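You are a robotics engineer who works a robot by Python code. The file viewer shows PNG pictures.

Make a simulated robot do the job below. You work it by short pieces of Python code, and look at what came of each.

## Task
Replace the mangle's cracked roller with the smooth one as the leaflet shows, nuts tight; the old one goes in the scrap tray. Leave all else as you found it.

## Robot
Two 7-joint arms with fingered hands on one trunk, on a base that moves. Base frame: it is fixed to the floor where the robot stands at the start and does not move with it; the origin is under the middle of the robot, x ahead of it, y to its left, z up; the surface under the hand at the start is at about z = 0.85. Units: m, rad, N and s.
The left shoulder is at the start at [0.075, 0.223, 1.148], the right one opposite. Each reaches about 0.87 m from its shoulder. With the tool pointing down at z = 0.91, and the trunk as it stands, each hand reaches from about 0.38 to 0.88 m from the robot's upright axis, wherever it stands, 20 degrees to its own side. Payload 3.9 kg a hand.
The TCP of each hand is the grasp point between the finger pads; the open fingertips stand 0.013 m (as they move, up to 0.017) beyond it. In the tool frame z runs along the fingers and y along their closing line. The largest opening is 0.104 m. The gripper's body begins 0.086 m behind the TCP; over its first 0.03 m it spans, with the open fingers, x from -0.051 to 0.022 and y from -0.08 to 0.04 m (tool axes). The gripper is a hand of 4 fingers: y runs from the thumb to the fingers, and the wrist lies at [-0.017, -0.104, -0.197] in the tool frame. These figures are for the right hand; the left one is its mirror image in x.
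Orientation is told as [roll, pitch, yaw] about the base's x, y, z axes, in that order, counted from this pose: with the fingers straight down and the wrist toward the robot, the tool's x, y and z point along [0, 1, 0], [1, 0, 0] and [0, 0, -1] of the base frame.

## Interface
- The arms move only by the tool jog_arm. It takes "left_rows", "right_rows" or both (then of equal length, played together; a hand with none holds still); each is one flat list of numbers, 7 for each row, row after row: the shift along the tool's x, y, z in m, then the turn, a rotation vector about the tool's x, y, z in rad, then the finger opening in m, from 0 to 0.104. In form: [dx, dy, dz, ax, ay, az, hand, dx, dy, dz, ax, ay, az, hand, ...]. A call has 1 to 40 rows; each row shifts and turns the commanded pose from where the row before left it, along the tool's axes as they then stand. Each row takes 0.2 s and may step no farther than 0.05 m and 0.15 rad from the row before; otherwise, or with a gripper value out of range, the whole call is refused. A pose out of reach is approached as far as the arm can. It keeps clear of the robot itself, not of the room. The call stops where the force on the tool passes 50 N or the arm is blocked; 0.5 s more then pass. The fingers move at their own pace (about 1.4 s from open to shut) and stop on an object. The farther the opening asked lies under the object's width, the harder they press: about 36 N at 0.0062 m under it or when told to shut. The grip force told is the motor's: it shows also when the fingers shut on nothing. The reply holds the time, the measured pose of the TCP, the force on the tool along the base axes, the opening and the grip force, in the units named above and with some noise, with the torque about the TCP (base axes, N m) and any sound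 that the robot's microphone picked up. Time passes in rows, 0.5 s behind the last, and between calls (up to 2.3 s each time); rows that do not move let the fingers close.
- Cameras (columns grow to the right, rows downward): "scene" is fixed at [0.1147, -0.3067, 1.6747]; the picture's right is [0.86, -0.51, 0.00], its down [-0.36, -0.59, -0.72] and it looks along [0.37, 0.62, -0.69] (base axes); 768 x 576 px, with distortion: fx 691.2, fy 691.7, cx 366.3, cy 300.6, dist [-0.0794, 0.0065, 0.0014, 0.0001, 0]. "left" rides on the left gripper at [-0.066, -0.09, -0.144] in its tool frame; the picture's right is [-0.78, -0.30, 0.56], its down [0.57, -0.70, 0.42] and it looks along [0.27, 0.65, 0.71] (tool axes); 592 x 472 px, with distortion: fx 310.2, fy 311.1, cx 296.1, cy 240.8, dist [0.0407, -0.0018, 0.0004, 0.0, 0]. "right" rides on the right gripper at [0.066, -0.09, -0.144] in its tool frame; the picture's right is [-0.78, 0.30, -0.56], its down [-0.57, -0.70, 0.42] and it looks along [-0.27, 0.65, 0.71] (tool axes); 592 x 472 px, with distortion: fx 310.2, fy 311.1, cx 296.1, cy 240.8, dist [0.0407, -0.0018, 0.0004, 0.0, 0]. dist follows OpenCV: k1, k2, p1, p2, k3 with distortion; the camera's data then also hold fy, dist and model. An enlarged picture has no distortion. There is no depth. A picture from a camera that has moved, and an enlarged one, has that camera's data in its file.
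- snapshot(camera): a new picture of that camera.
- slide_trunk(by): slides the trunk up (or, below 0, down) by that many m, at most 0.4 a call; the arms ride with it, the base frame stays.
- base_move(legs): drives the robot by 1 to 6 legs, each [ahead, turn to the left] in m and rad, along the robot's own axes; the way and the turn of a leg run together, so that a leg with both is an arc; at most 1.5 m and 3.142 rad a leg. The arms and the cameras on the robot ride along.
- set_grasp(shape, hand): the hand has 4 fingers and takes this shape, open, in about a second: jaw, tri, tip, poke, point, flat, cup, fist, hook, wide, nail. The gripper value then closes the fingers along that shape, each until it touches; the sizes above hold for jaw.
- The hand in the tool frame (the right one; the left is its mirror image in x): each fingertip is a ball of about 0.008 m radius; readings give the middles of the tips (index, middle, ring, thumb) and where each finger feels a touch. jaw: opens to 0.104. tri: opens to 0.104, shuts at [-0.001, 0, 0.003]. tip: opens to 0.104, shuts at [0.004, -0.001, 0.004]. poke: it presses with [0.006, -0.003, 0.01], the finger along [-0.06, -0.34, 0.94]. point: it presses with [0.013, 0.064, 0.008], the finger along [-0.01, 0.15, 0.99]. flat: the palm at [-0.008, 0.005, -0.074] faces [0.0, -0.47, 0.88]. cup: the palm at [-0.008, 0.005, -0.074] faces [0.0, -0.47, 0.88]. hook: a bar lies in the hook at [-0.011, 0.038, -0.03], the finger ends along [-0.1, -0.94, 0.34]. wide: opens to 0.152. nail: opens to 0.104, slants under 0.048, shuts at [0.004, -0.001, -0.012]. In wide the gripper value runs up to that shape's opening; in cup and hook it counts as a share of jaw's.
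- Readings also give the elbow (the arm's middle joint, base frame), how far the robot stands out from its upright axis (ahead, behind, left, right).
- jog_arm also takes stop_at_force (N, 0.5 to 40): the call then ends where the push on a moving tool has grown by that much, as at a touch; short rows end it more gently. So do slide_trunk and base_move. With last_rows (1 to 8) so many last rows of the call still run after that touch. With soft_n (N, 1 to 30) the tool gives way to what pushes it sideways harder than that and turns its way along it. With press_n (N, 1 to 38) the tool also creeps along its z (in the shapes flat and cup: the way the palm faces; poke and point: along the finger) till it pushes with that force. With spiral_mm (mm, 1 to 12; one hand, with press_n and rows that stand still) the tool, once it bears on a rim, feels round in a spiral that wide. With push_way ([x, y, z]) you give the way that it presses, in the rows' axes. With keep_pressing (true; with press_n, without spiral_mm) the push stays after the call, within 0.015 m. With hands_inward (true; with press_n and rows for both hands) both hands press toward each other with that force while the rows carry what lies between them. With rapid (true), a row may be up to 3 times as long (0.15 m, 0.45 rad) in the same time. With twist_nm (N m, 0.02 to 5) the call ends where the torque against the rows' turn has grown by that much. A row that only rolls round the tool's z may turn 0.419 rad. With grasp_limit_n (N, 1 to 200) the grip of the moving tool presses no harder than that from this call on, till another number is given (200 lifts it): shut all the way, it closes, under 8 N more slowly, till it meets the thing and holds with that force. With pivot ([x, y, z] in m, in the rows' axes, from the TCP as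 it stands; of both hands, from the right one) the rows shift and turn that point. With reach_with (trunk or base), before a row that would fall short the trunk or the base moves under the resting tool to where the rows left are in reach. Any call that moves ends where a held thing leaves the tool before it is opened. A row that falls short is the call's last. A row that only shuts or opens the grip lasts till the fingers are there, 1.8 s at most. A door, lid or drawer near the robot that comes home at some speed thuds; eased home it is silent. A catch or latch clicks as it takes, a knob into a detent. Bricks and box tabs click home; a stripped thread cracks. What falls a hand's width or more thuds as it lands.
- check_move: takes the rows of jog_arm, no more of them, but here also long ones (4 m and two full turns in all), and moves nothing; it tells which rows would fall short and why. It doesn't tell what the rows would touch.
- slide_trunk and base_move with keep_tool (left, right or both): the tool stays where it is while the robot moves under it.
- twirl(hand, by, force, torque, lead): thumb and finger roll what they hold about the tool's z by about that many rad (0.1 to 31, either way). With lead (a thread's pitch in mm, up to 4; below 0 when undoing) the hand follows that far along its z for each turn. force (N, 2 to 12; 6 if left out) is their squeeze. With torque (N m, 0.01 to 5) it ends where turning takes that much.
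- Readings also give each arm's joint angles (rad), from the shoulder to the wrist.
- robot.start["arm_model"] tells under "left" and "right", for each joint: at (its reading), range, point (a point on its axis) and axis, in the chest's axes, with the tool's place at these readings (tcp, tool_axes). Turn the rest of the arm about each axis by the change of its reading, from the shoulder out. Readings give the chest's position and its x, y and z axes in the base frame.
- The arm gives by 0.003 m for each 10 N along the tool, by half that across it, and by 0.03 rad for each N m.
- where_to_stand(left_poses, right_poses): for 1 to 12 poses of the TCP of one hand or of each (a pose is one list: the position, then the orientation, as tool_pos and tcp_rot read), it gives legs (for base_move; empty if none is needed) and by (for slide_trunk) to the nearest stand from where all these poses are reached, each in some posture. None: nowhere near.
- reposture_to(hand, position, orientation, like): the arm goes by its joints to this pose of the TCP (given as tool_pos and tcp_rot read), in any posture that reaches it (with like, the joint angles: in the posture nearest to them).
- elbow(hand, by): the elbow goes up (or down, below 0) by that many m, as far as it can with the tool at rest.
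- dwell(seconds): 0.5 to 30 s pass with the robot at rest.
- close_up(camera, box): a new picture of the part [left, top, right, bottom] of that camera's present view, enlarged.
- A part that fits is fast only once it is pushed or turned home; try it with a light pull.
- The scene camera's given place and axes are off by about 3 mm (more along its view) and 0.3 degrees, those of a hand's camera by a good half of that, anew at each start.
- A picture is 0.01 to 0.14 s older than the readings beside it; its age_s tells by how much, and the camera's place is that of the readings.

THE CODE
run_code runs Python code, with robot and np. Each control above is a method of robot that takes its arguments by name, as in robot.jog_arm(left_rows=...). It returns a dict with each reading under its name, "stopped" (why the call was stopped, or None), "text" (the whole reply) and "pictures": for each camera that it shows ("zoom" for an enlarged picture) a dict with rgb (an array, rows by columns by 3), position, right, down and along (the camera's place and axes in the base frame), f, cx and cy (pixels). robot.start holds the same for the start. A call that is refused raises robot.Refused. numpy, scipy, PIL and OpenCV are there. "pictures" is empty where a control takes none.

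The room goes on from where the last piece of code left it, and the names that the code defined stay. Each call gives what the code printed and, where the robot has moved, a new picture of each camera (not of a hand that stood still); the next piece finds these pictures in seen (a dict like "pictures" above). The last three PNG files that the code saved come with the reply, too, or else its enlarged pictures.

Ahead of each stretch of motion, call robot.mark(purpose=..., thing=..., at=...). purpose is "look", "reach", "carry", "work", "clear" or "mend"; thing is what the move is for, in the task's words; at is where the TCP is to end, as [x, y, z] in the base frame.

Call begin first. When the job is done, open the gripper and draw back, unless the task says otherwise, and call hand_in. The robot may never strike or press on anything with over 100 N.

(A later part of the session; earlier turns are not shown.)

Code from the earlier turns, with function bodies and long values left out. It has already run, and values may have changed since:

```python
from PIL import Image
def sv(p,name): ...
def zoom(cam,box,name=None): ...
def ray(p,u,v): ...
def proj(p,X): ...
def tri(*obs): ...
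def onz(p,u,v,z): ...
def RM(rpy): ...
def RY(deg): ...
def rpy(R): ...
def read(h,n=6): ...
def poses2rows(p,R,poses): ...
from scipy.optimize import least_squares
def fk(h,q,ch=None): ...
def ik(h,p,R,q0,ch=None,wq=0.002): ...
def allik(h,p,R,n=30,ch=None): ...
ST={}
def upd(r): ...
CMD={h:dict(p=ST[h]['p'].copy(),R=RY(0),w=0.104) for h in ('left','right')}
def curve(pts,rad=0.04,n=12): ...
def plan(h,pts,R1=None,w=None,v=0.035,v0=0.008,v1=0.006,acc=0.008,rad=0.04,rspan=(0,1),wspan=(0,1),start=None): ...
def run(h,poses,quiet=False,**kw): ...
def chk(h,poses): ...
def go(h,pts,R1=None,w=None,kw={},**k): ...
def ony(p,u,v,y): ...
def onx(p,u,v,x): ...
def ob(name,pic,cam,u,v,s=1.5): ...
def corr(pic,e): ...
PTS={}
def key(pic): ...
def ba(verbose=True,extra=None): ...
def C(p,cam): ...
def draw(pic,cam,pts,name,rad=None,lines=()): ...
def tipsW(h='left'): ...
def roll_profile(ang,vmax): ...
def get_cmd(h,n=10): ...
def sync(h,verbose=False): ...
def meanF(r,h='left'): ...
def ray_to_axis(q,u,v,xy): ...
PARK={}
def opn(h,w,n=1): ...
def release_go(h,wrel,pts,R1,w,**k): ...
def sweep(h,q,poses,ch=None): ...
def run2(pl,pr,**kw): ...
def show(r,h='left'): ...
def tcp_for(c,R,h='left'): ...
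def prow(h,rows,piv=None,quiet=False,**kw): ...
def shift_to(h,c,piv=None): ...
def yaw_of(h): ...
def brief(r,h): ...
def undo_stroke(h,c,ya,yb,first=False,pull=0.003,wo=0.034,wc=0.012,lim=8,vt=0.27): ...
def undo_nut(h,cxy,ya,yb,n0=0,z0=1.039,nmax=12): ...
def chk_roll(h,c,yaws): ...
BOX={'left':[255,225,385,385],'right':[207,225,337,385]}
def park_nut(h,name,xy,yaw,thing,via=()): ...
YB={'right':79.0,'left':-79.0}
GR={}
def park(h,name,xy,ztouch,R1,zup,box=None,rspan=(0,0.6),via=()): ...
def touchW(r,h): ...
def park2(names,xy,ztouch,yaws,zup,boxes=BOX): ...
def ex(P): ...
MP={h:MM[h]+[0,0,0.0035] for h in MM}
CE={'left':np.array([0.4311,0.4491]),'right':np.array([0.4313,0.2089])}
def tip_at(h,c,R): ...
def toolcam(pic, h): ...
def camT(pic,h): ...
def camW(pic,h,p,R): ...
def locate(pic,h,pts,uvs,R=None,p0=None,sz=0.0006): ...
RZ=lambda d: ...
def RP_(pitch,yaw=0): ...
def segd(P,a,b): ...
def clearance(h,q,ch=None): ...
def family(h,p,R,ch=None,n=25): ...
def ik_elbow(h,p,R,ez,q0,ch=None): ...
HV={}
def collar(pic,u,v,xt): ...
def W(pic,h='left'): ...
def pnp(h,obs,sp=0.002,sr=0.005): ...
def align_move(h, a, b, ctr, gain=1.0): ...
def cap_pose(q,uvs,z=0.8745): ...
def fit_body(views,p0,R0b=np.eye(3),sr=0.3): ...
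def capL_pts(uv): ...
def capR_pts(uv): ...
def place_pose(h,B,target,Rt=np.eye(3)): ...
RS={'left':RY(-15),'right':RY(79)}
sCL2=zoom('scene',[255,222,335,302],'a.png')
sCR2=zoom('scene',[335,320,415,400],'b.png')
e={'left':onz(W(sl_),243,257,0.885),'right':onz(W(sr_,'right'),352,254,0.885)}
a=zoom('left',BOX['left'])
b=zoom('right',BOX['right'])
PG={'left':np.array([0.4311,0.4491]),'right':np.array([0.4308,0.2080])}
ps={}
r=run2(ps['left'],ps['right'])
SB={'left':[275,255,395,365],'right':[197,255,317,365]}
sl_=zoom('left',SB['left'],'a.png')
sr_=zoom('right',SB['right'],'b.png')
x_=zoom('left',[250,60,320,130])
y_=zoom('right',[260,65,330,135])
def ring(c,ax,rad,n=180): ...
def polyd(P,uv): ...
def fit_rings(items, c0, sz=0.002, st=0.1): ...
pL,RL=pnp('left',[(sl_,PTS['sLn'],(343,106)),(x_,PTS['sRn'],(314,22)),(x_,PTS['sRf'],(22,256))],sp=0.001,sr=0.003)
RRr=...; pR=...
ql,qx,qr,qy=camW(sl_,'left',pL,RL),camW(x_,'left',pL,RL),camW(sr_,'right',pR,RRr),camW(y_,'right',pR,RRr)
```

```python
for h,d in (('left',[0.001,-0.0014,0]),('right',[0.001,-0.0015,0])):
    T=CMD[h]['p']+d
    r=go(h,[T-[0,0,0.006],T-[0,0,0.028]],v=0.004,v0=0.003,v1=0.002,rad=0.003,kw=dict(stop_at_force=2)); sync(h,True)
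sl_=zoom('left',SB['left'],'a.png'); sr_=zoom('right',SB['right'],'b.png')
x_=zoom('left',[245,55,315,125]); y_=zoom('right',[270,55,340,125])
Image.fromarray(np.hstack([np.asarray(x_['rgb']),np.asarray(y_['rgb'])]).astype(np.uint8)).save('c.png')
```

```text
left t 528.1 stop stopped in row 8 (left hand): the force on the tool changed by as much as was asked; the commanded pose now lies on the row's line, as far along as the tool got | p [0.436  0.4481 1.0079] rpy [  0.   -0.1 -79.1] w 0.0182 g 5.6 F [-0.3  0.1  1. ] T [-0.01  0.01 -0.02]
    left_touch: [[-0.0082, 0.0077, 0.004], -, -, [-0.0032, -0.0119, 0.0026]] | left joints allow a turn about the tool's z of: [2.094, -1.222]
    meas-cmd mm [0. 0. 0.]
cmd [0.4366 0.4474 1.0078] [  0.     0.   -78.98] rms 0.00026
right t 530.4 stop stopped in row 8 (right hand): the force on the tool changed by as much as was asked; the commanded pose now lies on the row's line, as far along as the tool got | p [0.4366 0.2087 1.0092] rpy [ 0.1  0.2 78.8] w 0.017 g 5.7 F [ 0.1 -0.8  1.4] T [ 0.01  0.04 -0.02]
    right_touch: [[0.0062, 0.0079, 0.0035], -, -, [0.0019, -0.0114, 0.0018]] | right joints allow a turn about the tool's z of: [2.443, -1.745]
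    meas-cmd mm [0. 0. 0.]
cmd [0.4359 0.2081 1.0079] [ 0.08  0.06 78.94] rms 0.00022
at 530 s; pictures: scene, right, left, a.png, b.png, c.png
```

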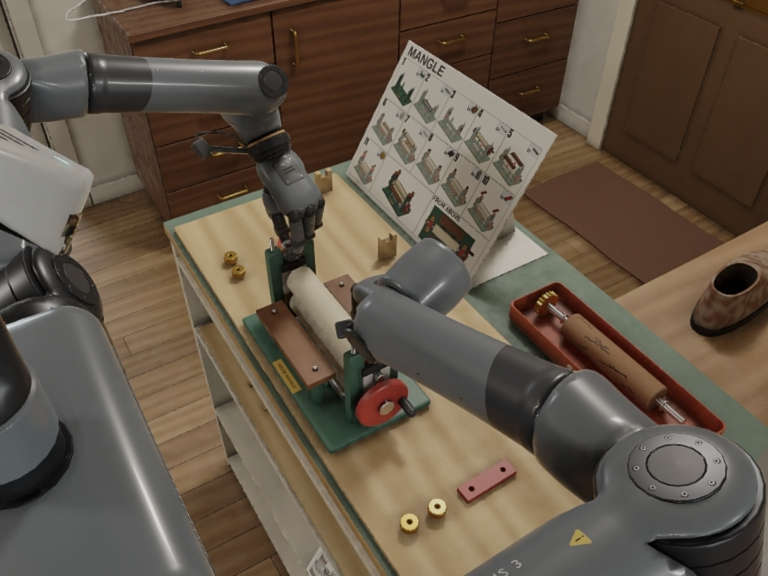

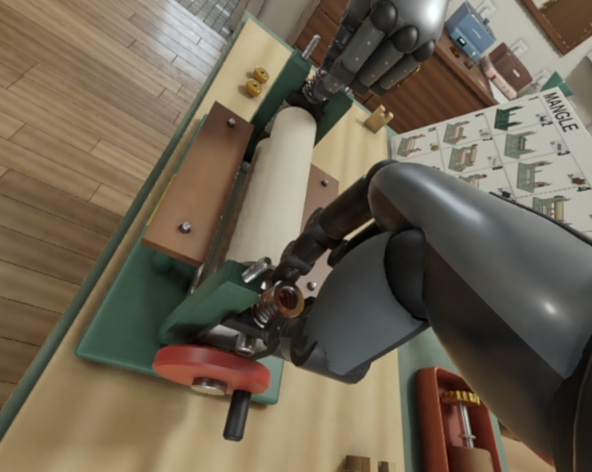

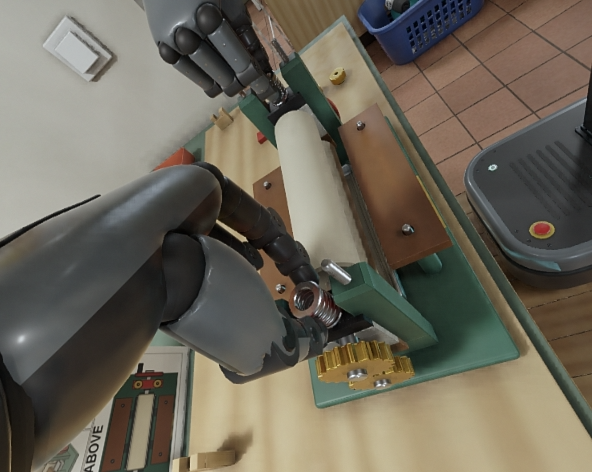

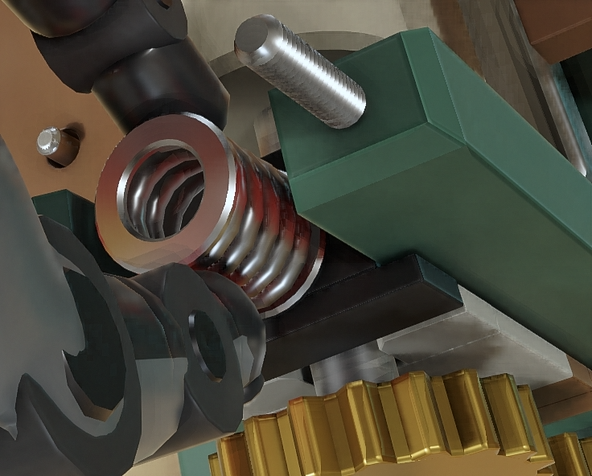

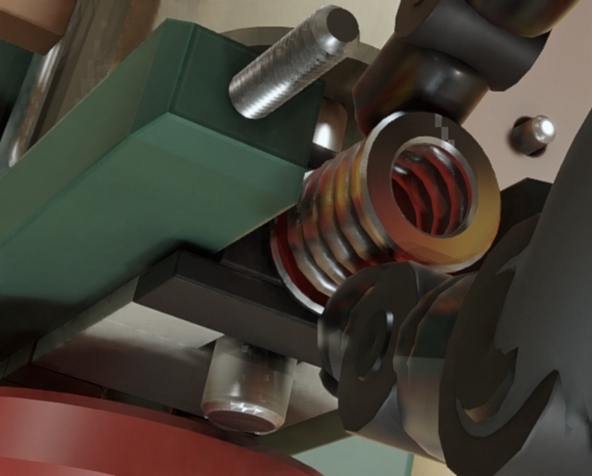

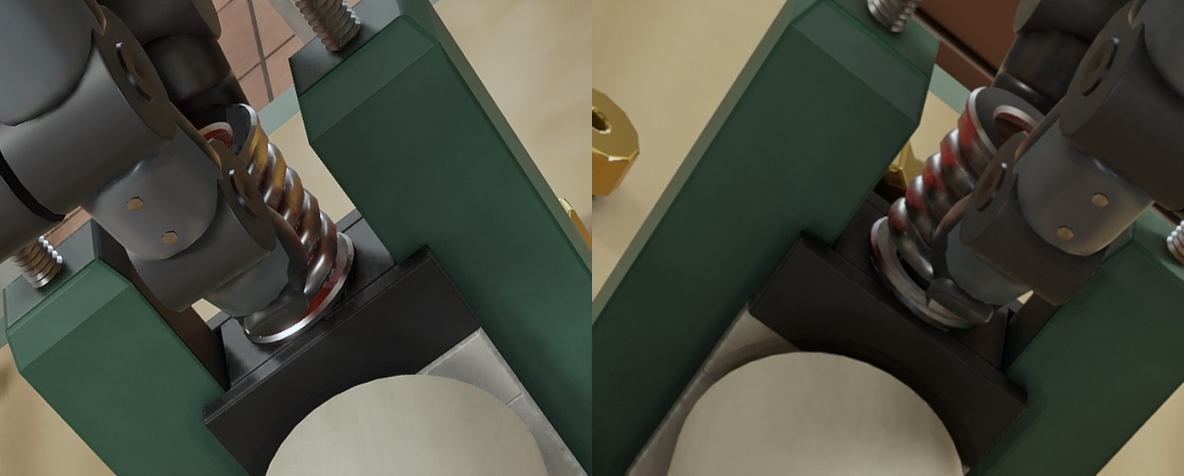

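```python
print(CMD)
print({k:{kk:(np.round(vv,4) if kk in('cmd','p') else type(vv)) for kk,vv in v.items()} for k,v in PARK.items()})
print({k:list(v.keys()) for k,v in GR.items()})
print({k:list(v.keys()) for k,v in HV.items()})
p=robot.snapshot(camera='scene')['pictures']['scene']
from PIL import Image
Image.fromarray(p['rgb']).save('scene_now.png')
```

```text
{'left': {'p': array([0.4366, 0.4474, 1.0078]), 'R': array([[ 0.9816,  0.1912,  0.    ],
       [ 0.1912, -0.9816,  0.0001],
       [ 0.    , -0.0001, -1.    ]]), 'w': np.float64(0.008)}, 'right': {'p': array([0.4359, 0.2081, 1.0079]), 'R': array([[-0.9814,  0.1918, -0.0016],
       [ 0.1918,  0.9814, -0.0008],
       [ 0.0014, -0.0011, -1.    ]]), 'w': np.float64(0.008)}}
{'nLn': {'p': array([0.3898, 0.5939, 0.8751]), 'cmd': array([0.39  , 0.594 , 0.8751]), 'R': <class 'numpy.ndarray'>, 'pic': <class 'dict'>}, 'nLf': {'p': array([0.3923, 0.6363, 0.8761]), 'cmd': array([0.3919, 0.6365, 0.8753]), 'R': <class 'numpy.ndarray'>, 'pic': <class 'dict'>, 'pic0': <class 'dict'>}, 'nRn': {'p': array([0.3854, 0.0347, 0.8743]), 'cmd': array([0.385 , 0.035 , 0.8751]), 'R': <class 'numpy.ndarray'>, 'pic': <class 'dict'>, 'pic0': <class 'dict'>}, 'nRf': {'p': array([0.4273, 0.0349, 0.8766]), 'cmd': array([0.427 , 0.0351, 0.8752]), 'R': <class 'numpy.ndarray'>, 'pic': <class 'dict'>, 'pic0': <class 'dict'>}, 'barR': {'p': array([0.5102, 0.0349, 0.8559]), 'cmd': array([0.5102, 0.0349, 0.8562]), 'R': <class 'numpy.ndarray'>, 'pic': <class 'dict'>}, 'barL': {'p': array([0.4855, 0.6102, 0.8552]), 'cmd': array([0.485 , 0.6096, 0.8558]), 'R': <class 'numpy.ndarray'>, 'pic': <class 'dict'>}, 'spL': {'p': array([0.3944, 0.7004, 0.8824]), 'cmd': array([0.3949, 0.7003, 0.8827]), 'R': <class 'numpy.ndarray'>, 'pic': <class 'dict'>}, 'spR':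 {'p': array([ 0.4014, -0.045 ,  0.8805]), 'cmd': array([ 0.4007, -0.0449,  0.882 ]), 'R': <class 'numpy.ndarray'>, 'pic': <class 'dict'>}, 'capR': {'p': array([ 0.4746, -0.0428,  0.8893]), 'cmd': array([ 0.4753, -0.0446,  0.8892]), 'R': <class 'numpy.ndarray'>, 'pic': <class 'dict'>, 'pic1': <class 'dict'>}, 'capL': {'p': array([0.4654, 0.6993, 0.8933]), 'cmd': array([0.4654, 0.6995, 0.8903]), 'R': <class 'numpy.ndarray'>, 'pic': <class 'dict'>, 'pic1': <class 'dict'>}}
{'barR': ['p', 'R', 'cmd', 'pic'], 'barL': ['p', 'R', 'cmd', 'pic'], 'spL': ['p', 'R', 'cmd', 'pic'], 'spR': ['p', 'R', 'cmd', 'pic'], 'capL': ['p', 'R', 'cmd', 'pic'], 'capR': ['p', 'R', 'cmd', 'pic'], 'old': ['p', 'cmd', 'R', 'pic', 'gear', 'sR']}
{'L': ['p', 'R', 'cap', 'bar', 'sp'], 'old': ['p', 'R', 'pic', 'new'], 'R': ['p', 'R', 'cap', 'bar', 'nuts']}
at 530 s; pictures: scene_now.png
```

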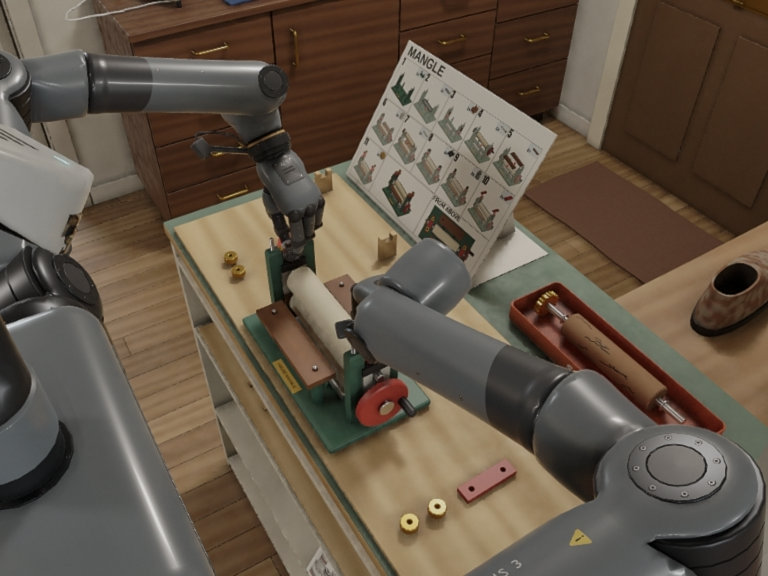

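```python
a=zoom('scene',[345,130,520,270],'leaf.png')
l=robot.snapshot(camera='left')['pictures']['left']; r_=robot.snapshot(camera='right')['pictures']['right']
Image.fromarray(np.hstack([l['rgb'],r_['rgb']]).astype(np.uint8)).save('hands.png')
Image.fromarray(np.hstack([GR['barL']['pic']['rgb'],PARK['barL']['pic']['rgb']]).astype(np.uint8)).save('barL.png')
print(GR['barL']['pic']['rgb'].shape, np.degrees(rpy(PARK['barL']['R'])),np.degrees(rpy(PARK['barR']['R'])),np.degrees(rpy(GR['barL']['R'])),np.degrees(rpy(GR['barR']['R'])),GR['barL']['cmd'],GR['barR']['cmd'])
print(HV['L']['p'],np.degrees(rpy(HV['L']['R'])),HV['R']['p'],np.degrees(rpy(HV['R']['R'])))
print(ST['left']['q'],ST['right']['q'])
```

```text
(476, 592, 3) [ -0.0016  -0.0166 -20.0086] [-0.0055  0.0103 78.989 ] [ -0.1146   0.1146 -78.9536] [ 0.2292  0.0573 79.2401] [0.4359 0.4489 1.0087] [0.4351 0.2092 1.0087]
[0.4655 0.6995 0.9803] [  9.8568  -1.8489 -15.2941] [ 0.475  -0.044   0.9791] [-9.8281 -2.0342 79.3191]
[ 0.508  1.878 -0.744  1.719  2.525 -1.201 -1.529] [ 1.684  0.492 -1.607  1.864  1.342 -0.625  0.487]
at 530 s; pictures: leaf.png, hands.png, barL.png
```

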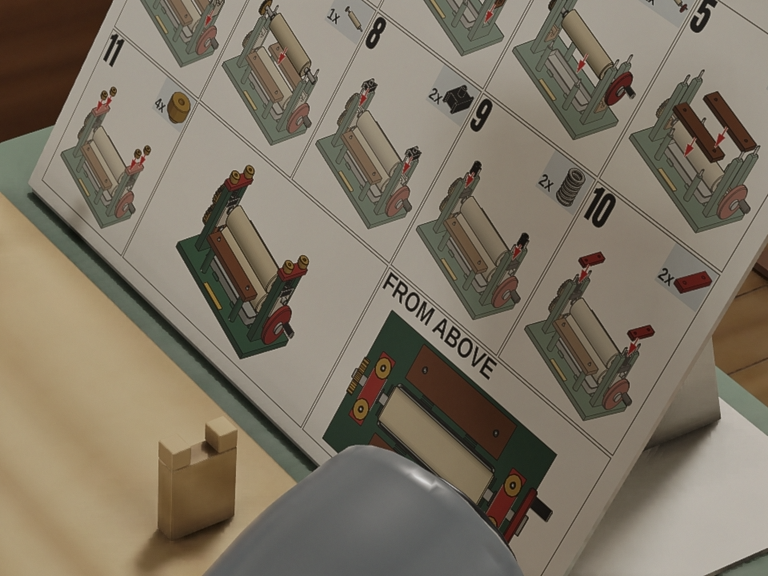

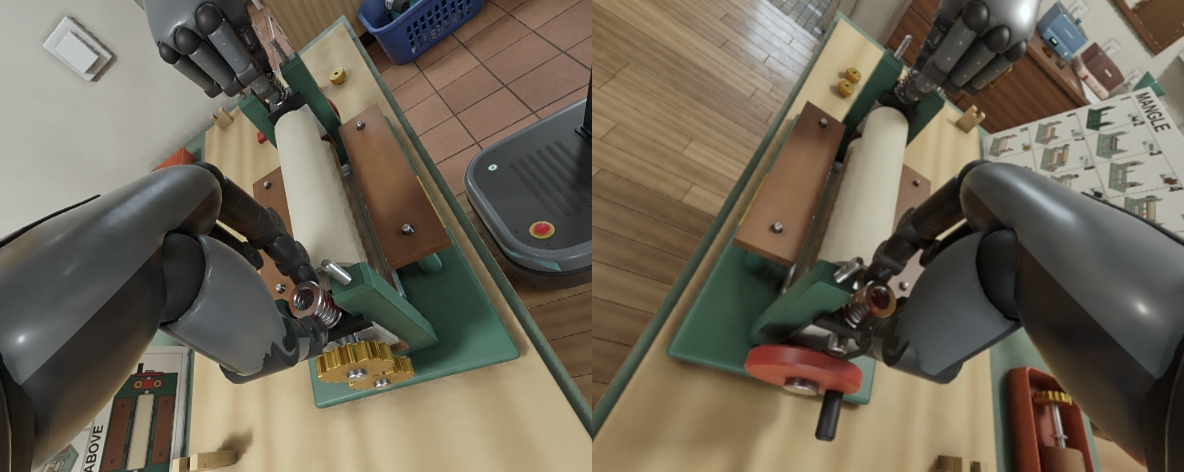

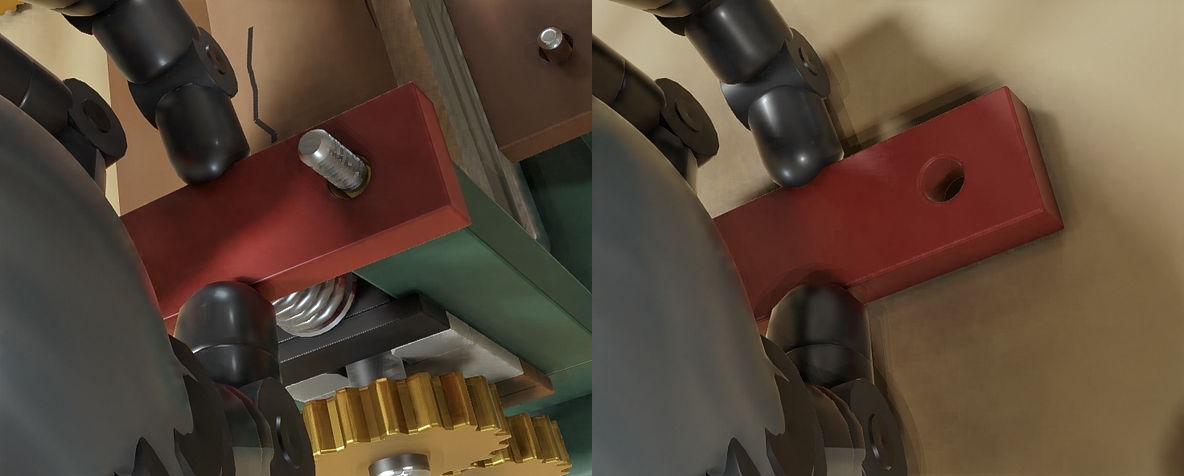

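```python
robot.mark(purpose='reach',thing='red bars',at=[0.485,0.6096,0.856])
PL={}
for h,nm,yaw in (('left','barL',-20),('right','barR',79)):
    st=dict(CMD[h]); st['w']=0.032
    p=CMD[h]['p']; t=PARK[nm]['cmd']
    mid=np.array([p[0]+0.75*(t[0]-p[0]),p[1]+0.85*(t[1]-p[1]),1.07])
    PL[h]=opn(h,0.032)+plan(h,[[p[0],p[1],1.085],mid,[t[0],t[1],0.955]],RY(yaw),0.06,start=st,v0=0.006,acc=0.006,rad=0.03,rspan=(0.25,0.9),wspan=(0.5,1))
    print(h,len(PL[h])); 
    for q in PL[h]: print('  ',q[0].round(3),round(np.degrees(rpy(q[1])[2])),round(q[2],3))
    chk(h,PL[h])
```

```text
left 16
   [0.437 0.447 1.008] -79 0.032
   [0.437 0.447 1.017] -79 0.032
   [0.437 0.447 1.031] -79 0.032
   [0.437 0.447 1.052] -79 0.032
   [0.438 0.454 1.076] -79 0.032
   [0.444 0.477 1.082] -74 0.032
   [0.451 0.502 1.079] -67 0.032
   [0.457 0.527 1.076] -60 0.032
   [0.464 0.551 1.074] -52 0.034
   [0.47  0.575 1.067] -45 0.039
   [0.475 0.59  1.047] -38 0.043
   [0.478 0.595 1.022] -31 0.048
   [0.48  0.601 0.998] -23 0.052
   [0.483 0.605 0.978] -20 0.056
   [0.484 0.608 0.964] -20 0.058
   [0.485 0.61  0.955] -20 0.06
16 rows: every row is in reach
left fingertips at the last pose, as now bent (base frame): [[0.496, 0.597, 0.951], [0.487, 0.621, 1.012], [0.492, 0.639, 1.019], [0.47, 0.616, 0.952]]
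right 15
   [0.436 0.208 1.008] 79 0.032
   [0.436 0.208 1.017] 79 0.032
   [0.436 0.208 1.031] 79 0.032
   [0.436 0.208 1.051] 79 0.032
   [0.438 0.203 1.075] 79 0.032
   [0.448 0.175 1.082] 79 0.032
   [0.46  0.144 1.078] 79 0.032
   [0.472 0.112 1.075] 79 0.032
   [0.484 0.081 1.071] 79 0.038
   [0.494 0.057 1.051] 79 0.043
   [0.5   0.05  1.021] 79 0.049
   [0.504 0.044 0.996] 79 0.053
   [0.507 0.04  0.977] 79 0.056
   [0.509 0.037 0.963] 79 0.059
   [0.51  0.035 0.955] 79 0.06
15 rows: every row is in reach
right fingertips at the last pose, as now bent (base frame): [[0.505, 0.049, 0.951], [0.521, 0.031, 1.012], [0.539, 0.024, 1.019], [0.508, 0.017, 0.953]]
at 530 s; pictures: scene
```

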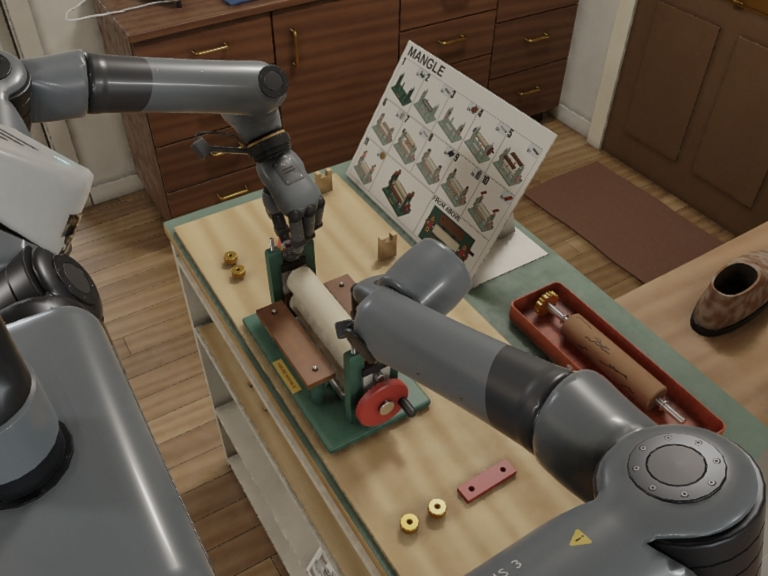

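```python
r=run2(PL['left'],PL['right'])
if not r['stopped']:
    for h in ('left','right'):
        r=upd(robot.set_grasp(shape='nail',hand=h)); sync(h,True); CMD[h]['w']=0.104
    hb={}
    hb['left']=robot.snapshot(camera='left')['pictures']['left']; hb['right']=robot.snapshot(camera='right')['pictures']['right']
    z1=zoom('scene',[215,190,365,310],'z1.png')
```

```text
left t 534.9 stop None | p [0.4867 0.609  0.9535] rpy [  0.2  -0.2 -20. ] w 0.0592 g 0.2 F [ 0.6 -0.2  0. ] T [0.02 0.01 0.03]
    left joints allow a turn about the tool's z of: [1.047, -0.349]
    meas-cmd mm [ 1.7 -0.6 -1.5]
right t 534.9 stop None | p [0.5107 0.0355 0.9542] rpy [ 0.1  0.2 78.8] w 0.0614 g 0.0 F [-0.6 -0.1  0.2] T [ 0.    0.02 -0.01]
    right joints allow a turn about the tool's z of: [0.0, -2.967]
    meas-cmd mm [ 0.5  0.6 -0.8]
cmd [0.4855 0.6096 0.9547] [ -0.06  -0.07 -20.08] rms 0.00029
cmd [0.5102 0.0349 0.955 ] [ 0.01  0.01 78.99] rms 0.00026
at 537 s; pictures: scene, right, left, z1.png
```

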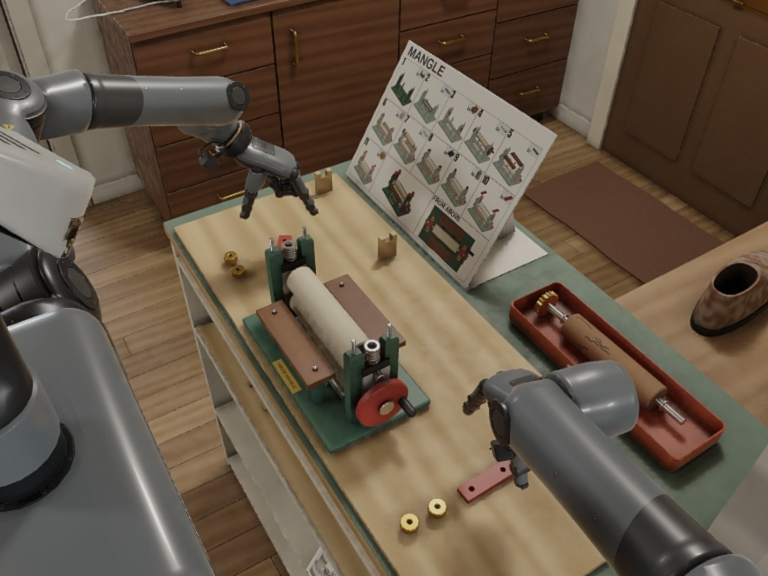

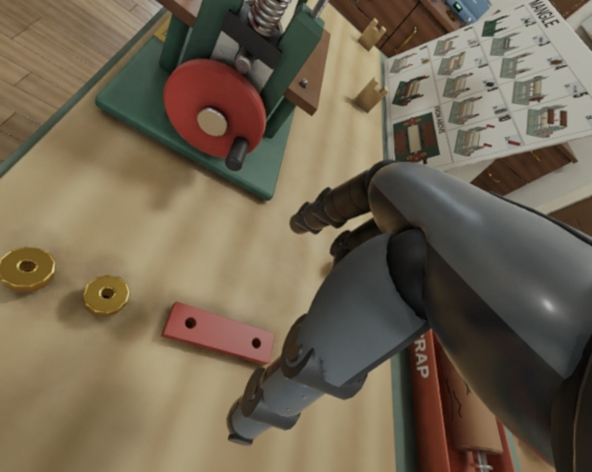

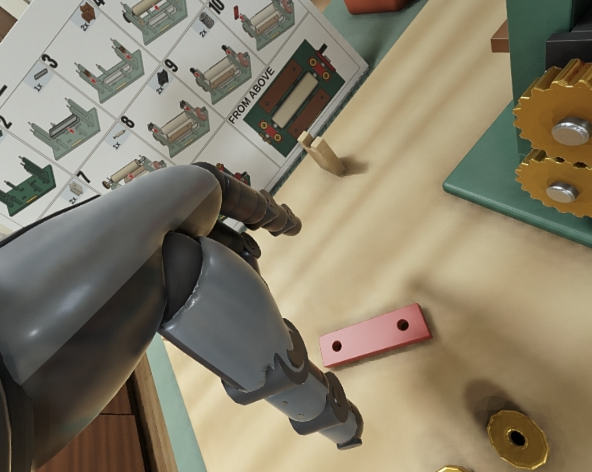

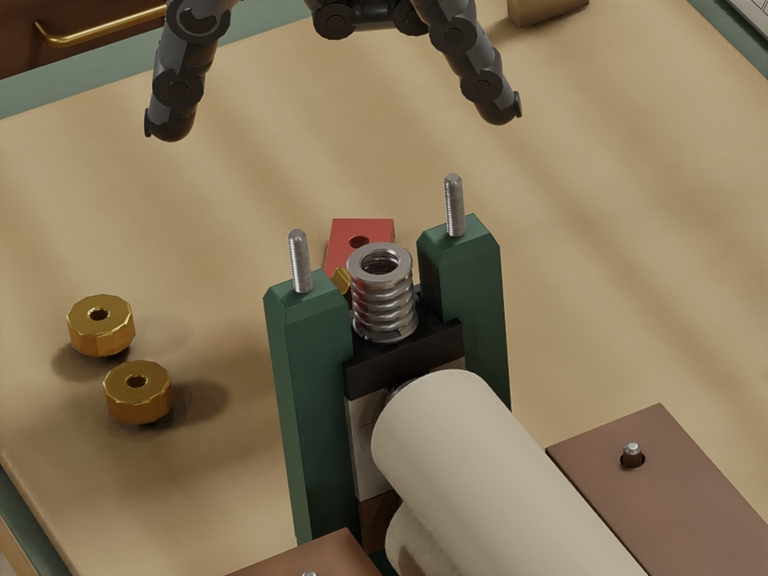

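```python
zl=zoom('left',[305,275,445,387],'zl.png'); zr=zoom('right',[150,277,290,389],'zr.png')
z2=zoom('scene',[310,305,450,435],'z2.png')
HB={'left':(zl,CMD['left']['p'].copy(),CMD['left']['R'].copy()),'right':(zr,CMD['right']['p'].copy(),CMD['right']['R'].copy())}
```

```text
at 540 s; pictures: zl.png, zr.png, z2.png
```

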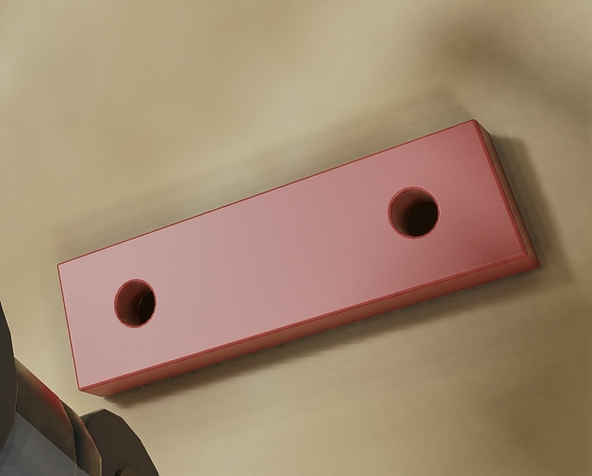

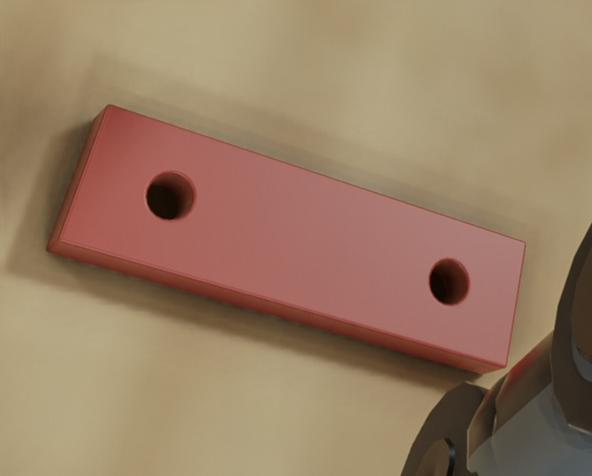

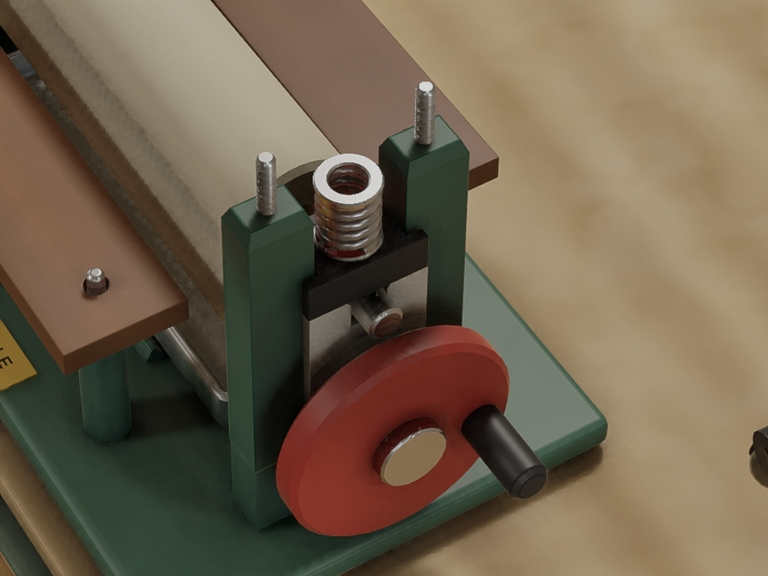

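```python
for h,uvs,cs,nm in (('left',[(413,212),(135,303)],[(473,120),(528,254),(79,389),(58,265)],'barL'),('right',[(170.5,195.5),(449,281.5)],[(109,104),(55,239),(508,364),(525,242)],'barR')):
    q=W(HB[h][0],h)
    H=np.array([onz(q,u,v,0.8685) for u,v in uvs]); Cc=np.array([onz(q,u,v,0.8685) for u,v in cs])
    d=H[1]-H[0]; c=H.mean(0)
    print(h,'holes',H.round(4),'dist',np.linalg.norm(d).round(4),'heading',np.degrees(np.arctan2(d[1],d[0])).round(1),'centre',c.round(4),Cc.mean(0).round(4))
    print('  in parked tool frame',(PARK[nm]['R'].T@(c-PARK[nm]['cmd'])*1000).round(1), 'dir',(PARK[nm]['R'].T@d/np.linalg.norm(d)).round(3))
    Rg=GR[nm]['R']; ce=np.array([*CE[h][:2],1.023])
    print('  at the mangle',(Rg.T@(ce-GR[nm]['cmd'])*1000).round(1),(Rg.T@np.array([1,0,0])).round(3))
print(MP)
```

```text
left holes [[0.4686 0.5836 0.8685]
 [0.4974 0.6299 0.8685]] dist 0.0545 heading 58.2 centre [0.483  0.6067 0.8685] [0.4828 0.6067 0.8685]
  in parked tool frame [ -3.4  -0.9 -12.7] dir [0.979 0.205 0.   ]
  at the mangle [ -4.7  -1.2 -14.3] [ 0.981  0.192 -0.002]
right holes [[0.4806 0.0345 0.8685]
 [0.5349 0.0362 0.8685]] dist 0.0543 heading 1.8 centre [0.5078 0.0354 0.8685] [0.5076 0.0354 0.8685]
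  in parked tool frame [  2.5  -0.  -12.3] dir [-0.975  0.222  0.   ]
  at the mangle [  3.7  -1.  -14.3] [-0.982  0.187 -0.004]
{'left': array([-0.004 , -0.0013,  0.0035]), 'right': array([ 0.004 , -0.0013,  0.0035])}
at 540 s; pictures: none, as the robot has not moved
```

```python
PL={}
tg={'left':np.array([0.483,0.6067,0.8568]),'right':np.array([0.5078,0.0354,0.8568])}
hd={'left':58.2,'right':1.8}
for h in ('left','right'):
    R=RY(hd[h]+YB[h]); t=tcp_for(tg[h],R,h)
    if h=='left': t=0.5*(t+np.array([*PARK['barL']['cmd'][:2],t[2]]))
    else: t=0.5*(t+np.array([*PARK['barR']['cmd'][:2],t[2]]))
    print(h,t,hd[h]+YB[h])
    st=dict(CMD[h]); st['w']=0.034
    PL[h]=plan(h,[t],R,0.034,start=st,v=0.018,v0=0.004,v1=0.003,acc=0.003,rspan=(0,0.6))
    print([round(q[0][2],3) for q in PL[h]])
r=run2(PL['left'],PL['right'])
BB={'left':[255,215,385,375],'right':[207,215,337,375]}
a=zoom('left',BB['left']); b=zoom('right',BB['right'])
Image.fromarray(np.hstack([a['rgb'],b['rgb']]).astype(np.uint8)).save('bars.png')
print(r.get('left_touch'),r.get('right_touch'))
```

```text
left [0.4853 0.6098 0.8568] -20.799999999999997
[np.float64(0.95), np.float64(0.942), np.float64(0.932), np.float64(0.919), np.float64(0.903), np.float64(0.889), np.float64(0.877), np.float64(0.868), np.float64(0.861), np.float64(0.857)]
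right [0.5111 0.0355 0.8568] 80.8
[np.float64(0.95), np.float64(0.942), np.float64(0.932), np.float64(0.919), np.float64(0.904), np.float64(0.889), np.float64(0.877), np.float64(0.868), np.float64(0.861), np.float64(0.857)]
left t 544.6 stop None | p [0.4867 0.611  0.8572] rpy [  0.2  -0.3 -20.5] w 0.0342 g 0.0 F [ 0.1 -0.4  0.2] T [ 0.01  0.03 -0.02]
    left joints allow a turn about the tool's z of: [0.698, -0.175]
    meas-cmd mm [1.4 1.2 0.4]
right t 544.6 stop None | p [0.5115 0.0352 0.8567] rpy [ 0.1 -0.3 80.7] w 0.0345 g 0.0 F [ 0.1  0.2 -0.8] T [ 0.01  0.01 -0.01]
    right joints allow a turn about the tool's z of: [0.0, 0.0]
    meas-cmd mm [ 0.4 -0.3 -0.1]
None None
at 545 s; pictures: scene, right, left, bars.png
```

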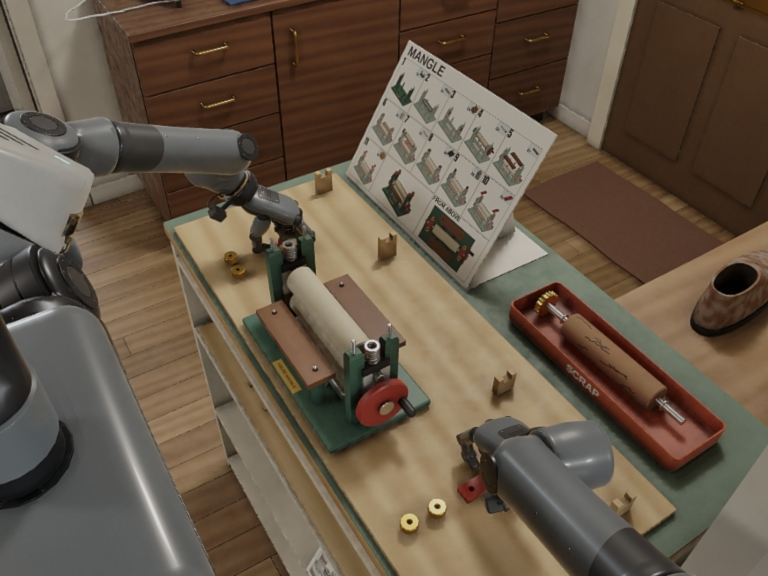

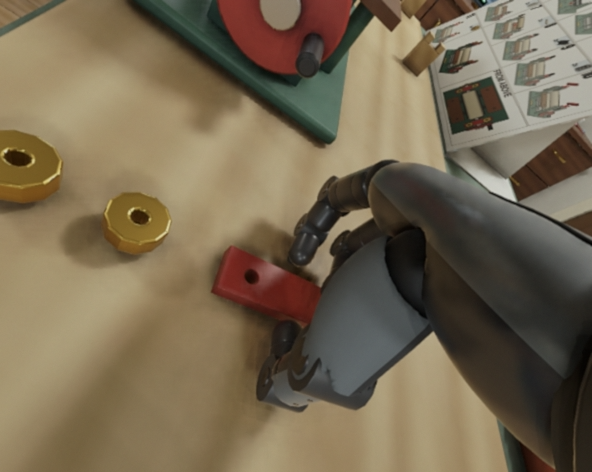

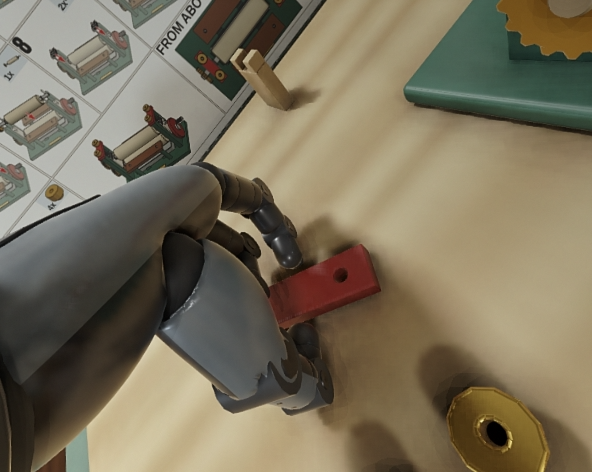

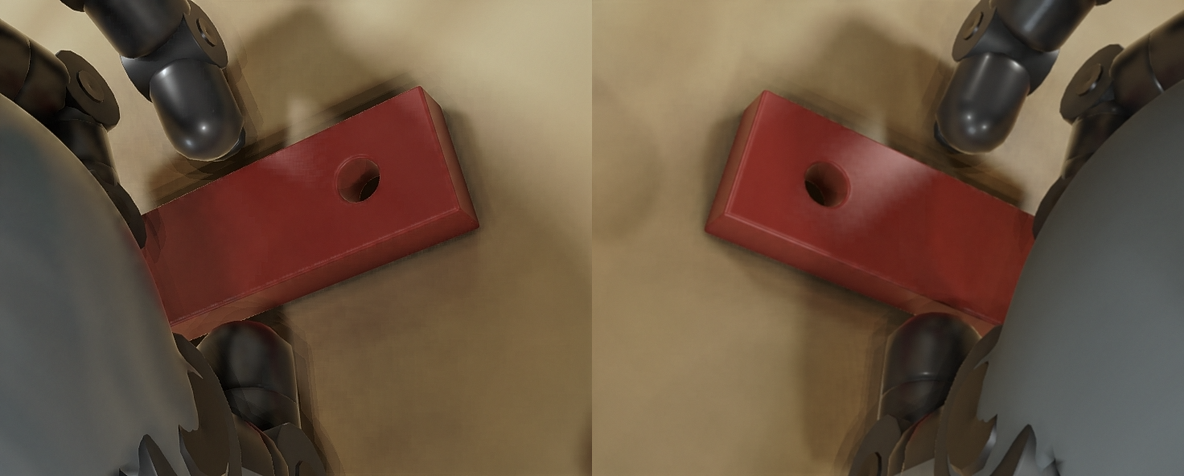

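```python
robot.mark(purpose='carry',thing='red bars',at=[0.4356,0.449,1.0095])
PL={}
for h,dx in (('left',-0.001),('right',0.001)):
    p=CMD[h]['p']+CMD[h]['R']@np.array([dx,0,0.0007])
    PL[h]=[(p,CMD[h]['R'].copy(),0.034),(p,CMD[h]['R'].copy(),0.008),(p,CMD[h]['R'].copy(),0.008)]
r=run2(PL['left'],PL['right'],grasp_limit_n=8)
a=zoom('left',BB['left']); b=zoom('right',BB['right'])
Image.fromarray(np.hstack([a['rgb'],b['rgb']]).astype(np.uint8)).save('bars.png')
```

```text
left t 546.2 stop None | p [0.4842 0.6079 0.855 ] rpy [  0.2  -0.2 -20.5] w 0.0188 g 7.9 F [ 0.1  1.1 -0.9] T [ 0.   -0.04  0.03]
    left_mean force: [-0.05, -0.08, 0.24] | left_touch: [[-0.0056, 0.01, -0.0101], -, -, [-0.0021, -0.0131, -0.0126]] | left joints allow a turn about the tool's z of: [0.698, -0.175]
    meas-cmd mm [-0.7 -1.  -1.1]
right t 546.2 stop None | p [0.5096 0.0357 0.8574] rpy [ 0.1 -0.3 80.6] w 0.0187 g 8.5 F [-0.4 -1.2  0.9] T [ 0.03 -0.02 -0.03]
    right_mean force: [-0.13, -0.57, -0.18] | right_touch: [[0.0062, 0.0098, -0.0089], -, -, [0.0018, -0.013, -0.0122]] | right joints allow a turn about the tool's z of: [0.0, 0.0]
    meas-cmd mm [-0.5  0.1  1.3]
at 546 s; pictures: scene, right, left, bars.png
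```

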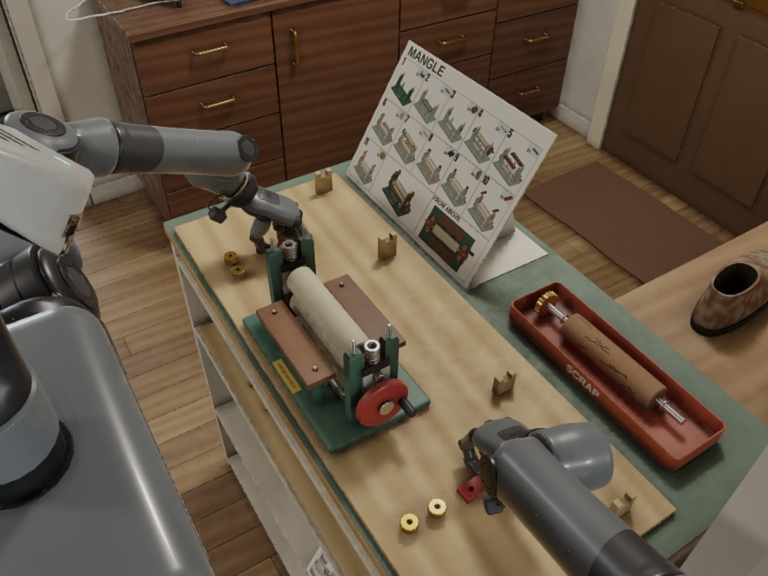

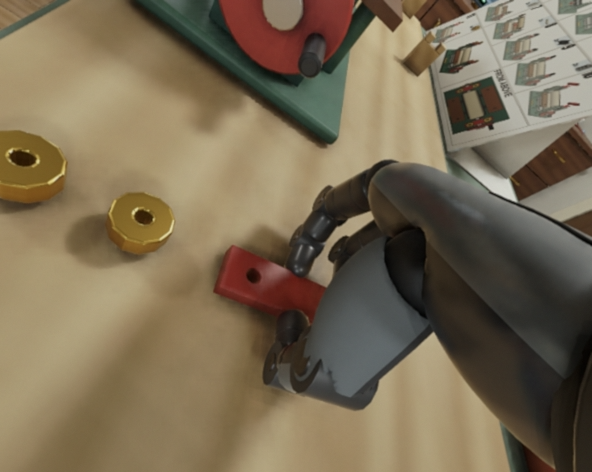

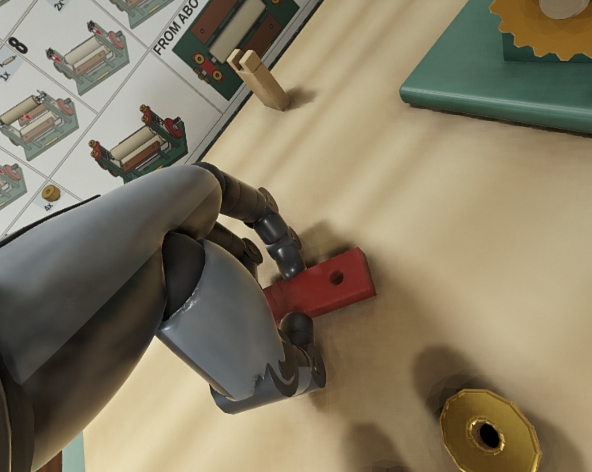

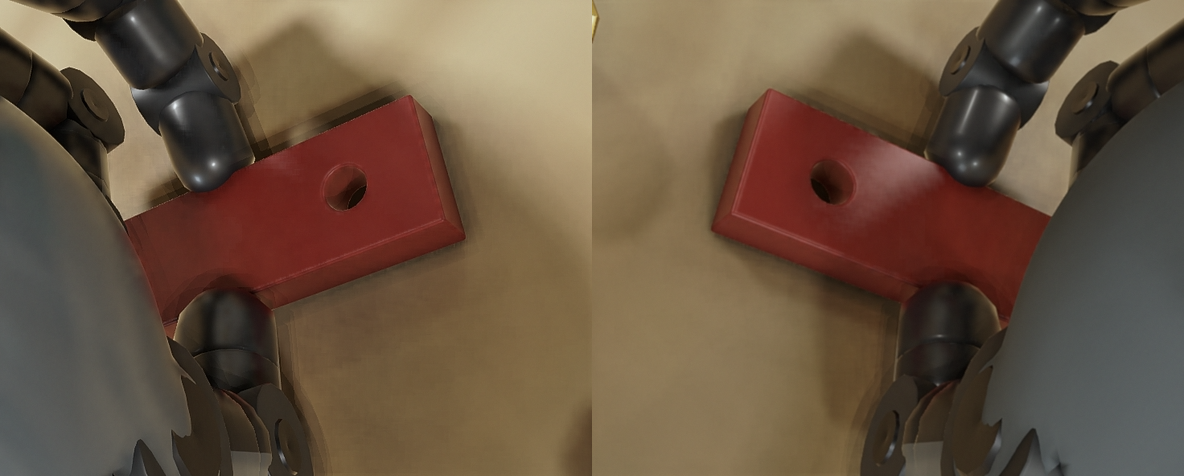

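```python
PL={}
for h,nm in (('left','barL'),('right','barR')):
    p=CMD[h]['p']; t=GR[nm]['cmd'].copy(); t[2]=1.042
    up=np.array([p[0],p[1],0.97]); mid=np.array([p[0]+0.25*(t[0]-p[0]),p[1]+0.15*(t[1]-p[1]),1.075])
    PL[h]=plan(h,[up,mid,[t[0],t[1],1.078],t],RY(YB[h]),0.008,v=0.03,v0=0.004,v1=0.003,acc=0.003,rad=0.035,rspan=(0.15,0.85))
    print(h,len(PL[h])); 
    for q in PL[h]: print('  ',q[0].round(3),round(np.degrees(rpy(q[1])[2])))
r=run2(PL['left'],PL['right'])
a=zoom('left',BB['left']); b=zoom('right',BB['right'])
Image.fromarray(np.hstack([a['rgb'],b['rgb']]).astype(np.uint8)).save('bars.png')
sa=zoom('scene',[250,205,330,275],'sa.png'); sb=zoom('scene',[330,300,410,370],'sb.png')
```

```text
left 21
   [0.485 0.609 0.861] -21
   [0.485 0.609 0.87 ] -21
   [0.485 0.609 0.881] -21
   [0.485 0.609 0.895] -21
   [0.485 0.609 0.911] -21
   [0.485 0.609 0.931] -25
   [0.485 0.608 0.953] -30
   [0.483 0.606 0.978] -35
   [0.481 0.601 1.006] -41
   [0.477 0.594 1.034] -48
   [0.473 0.584 1.061] -54
   [0.466 0.56  1.075] -60
   [0.459 0.534 1.076] -66
   [0.453 0.51  1.077] -72
   [0.447 0.49  1.077] -76
   [0.442 0.472 1.077] -79
   [0.438 0.457 1.073] -79
   [0.436 0.449 1.064] -79
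   [0.436 0.449 1.054] -79
   [0.436 0.449 1.046] -79
   [0.436 0.449 1.042] -79
right 22
   [0.51  0.036 0.861] 81
   [0.51  0.036 0.869] 81
   [0.51  0.036 0.88 ] 81
   [0.51  0.036 0.894] 81
   [0.51  0.036 0.91 ] 81
   [0.51  0.036 0.929] 81
   [0.51  0.036 0.951] 81
   [0.508 0.038 0.975] 80
   [0.504 0.043 1.001] 80
   [0.5   0.05  1.029] 80
   [0.494 0.059 1.056] 80
   [0.485 0.079 1.073] 80
   [0.475 0.105 1.076] 80
   [0.465 0.13  1.076] 79
   [0.457 0.152 1.077] 79
   [0.449 0.172 1.077] 79
   [0.443 0.188 1.077] 79
   [0.438 0.202 1.073] 79
   [0.435 0.209 1.063] 79
   [0.435 0.209 1.053] 79
   [0.435 0.209 1.046] 79
   [0.435 0.209 1.042] 79
left t 551.6 stop None | p [0.4376 0.449  1.0411] rpy [ -0.1  -0.1 -79. ] w 0.018 g 8.4 F [-0.6 -1.2 -0.8] T [-0.03  0.01  0.  ]
    left_touch: [[-0.0065, 0.0095, -0.0102], -, -, [-0.0021, -0.0132, -0.0128]] | left joints allow a turn about the tool's z of: [2.094, -1.222]
    meas-cmd mm [ 1.7  0.1 -0.9]
right t 551.6 stop None | p [0.4353 0.2087 1.0413] rpy [-0.1  0.2 79. ] w 0.0184 g 8.2 F [-0.1 -0.1 -1.8] T [ 0.01 -0.02 -0.02]
    right_touch: [[0.0061, 0.0093, -0.0089], -, -, [0.002, -0.013, -0.0119]] | right joints allow a turn about the tool's z of: [2.269, -1.745]
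    meas-cmd mm [ 0.2 -0.5 -0.7]
at 552 s; pictures: scene, right, left, bars.png, sa.png, sb.png
```

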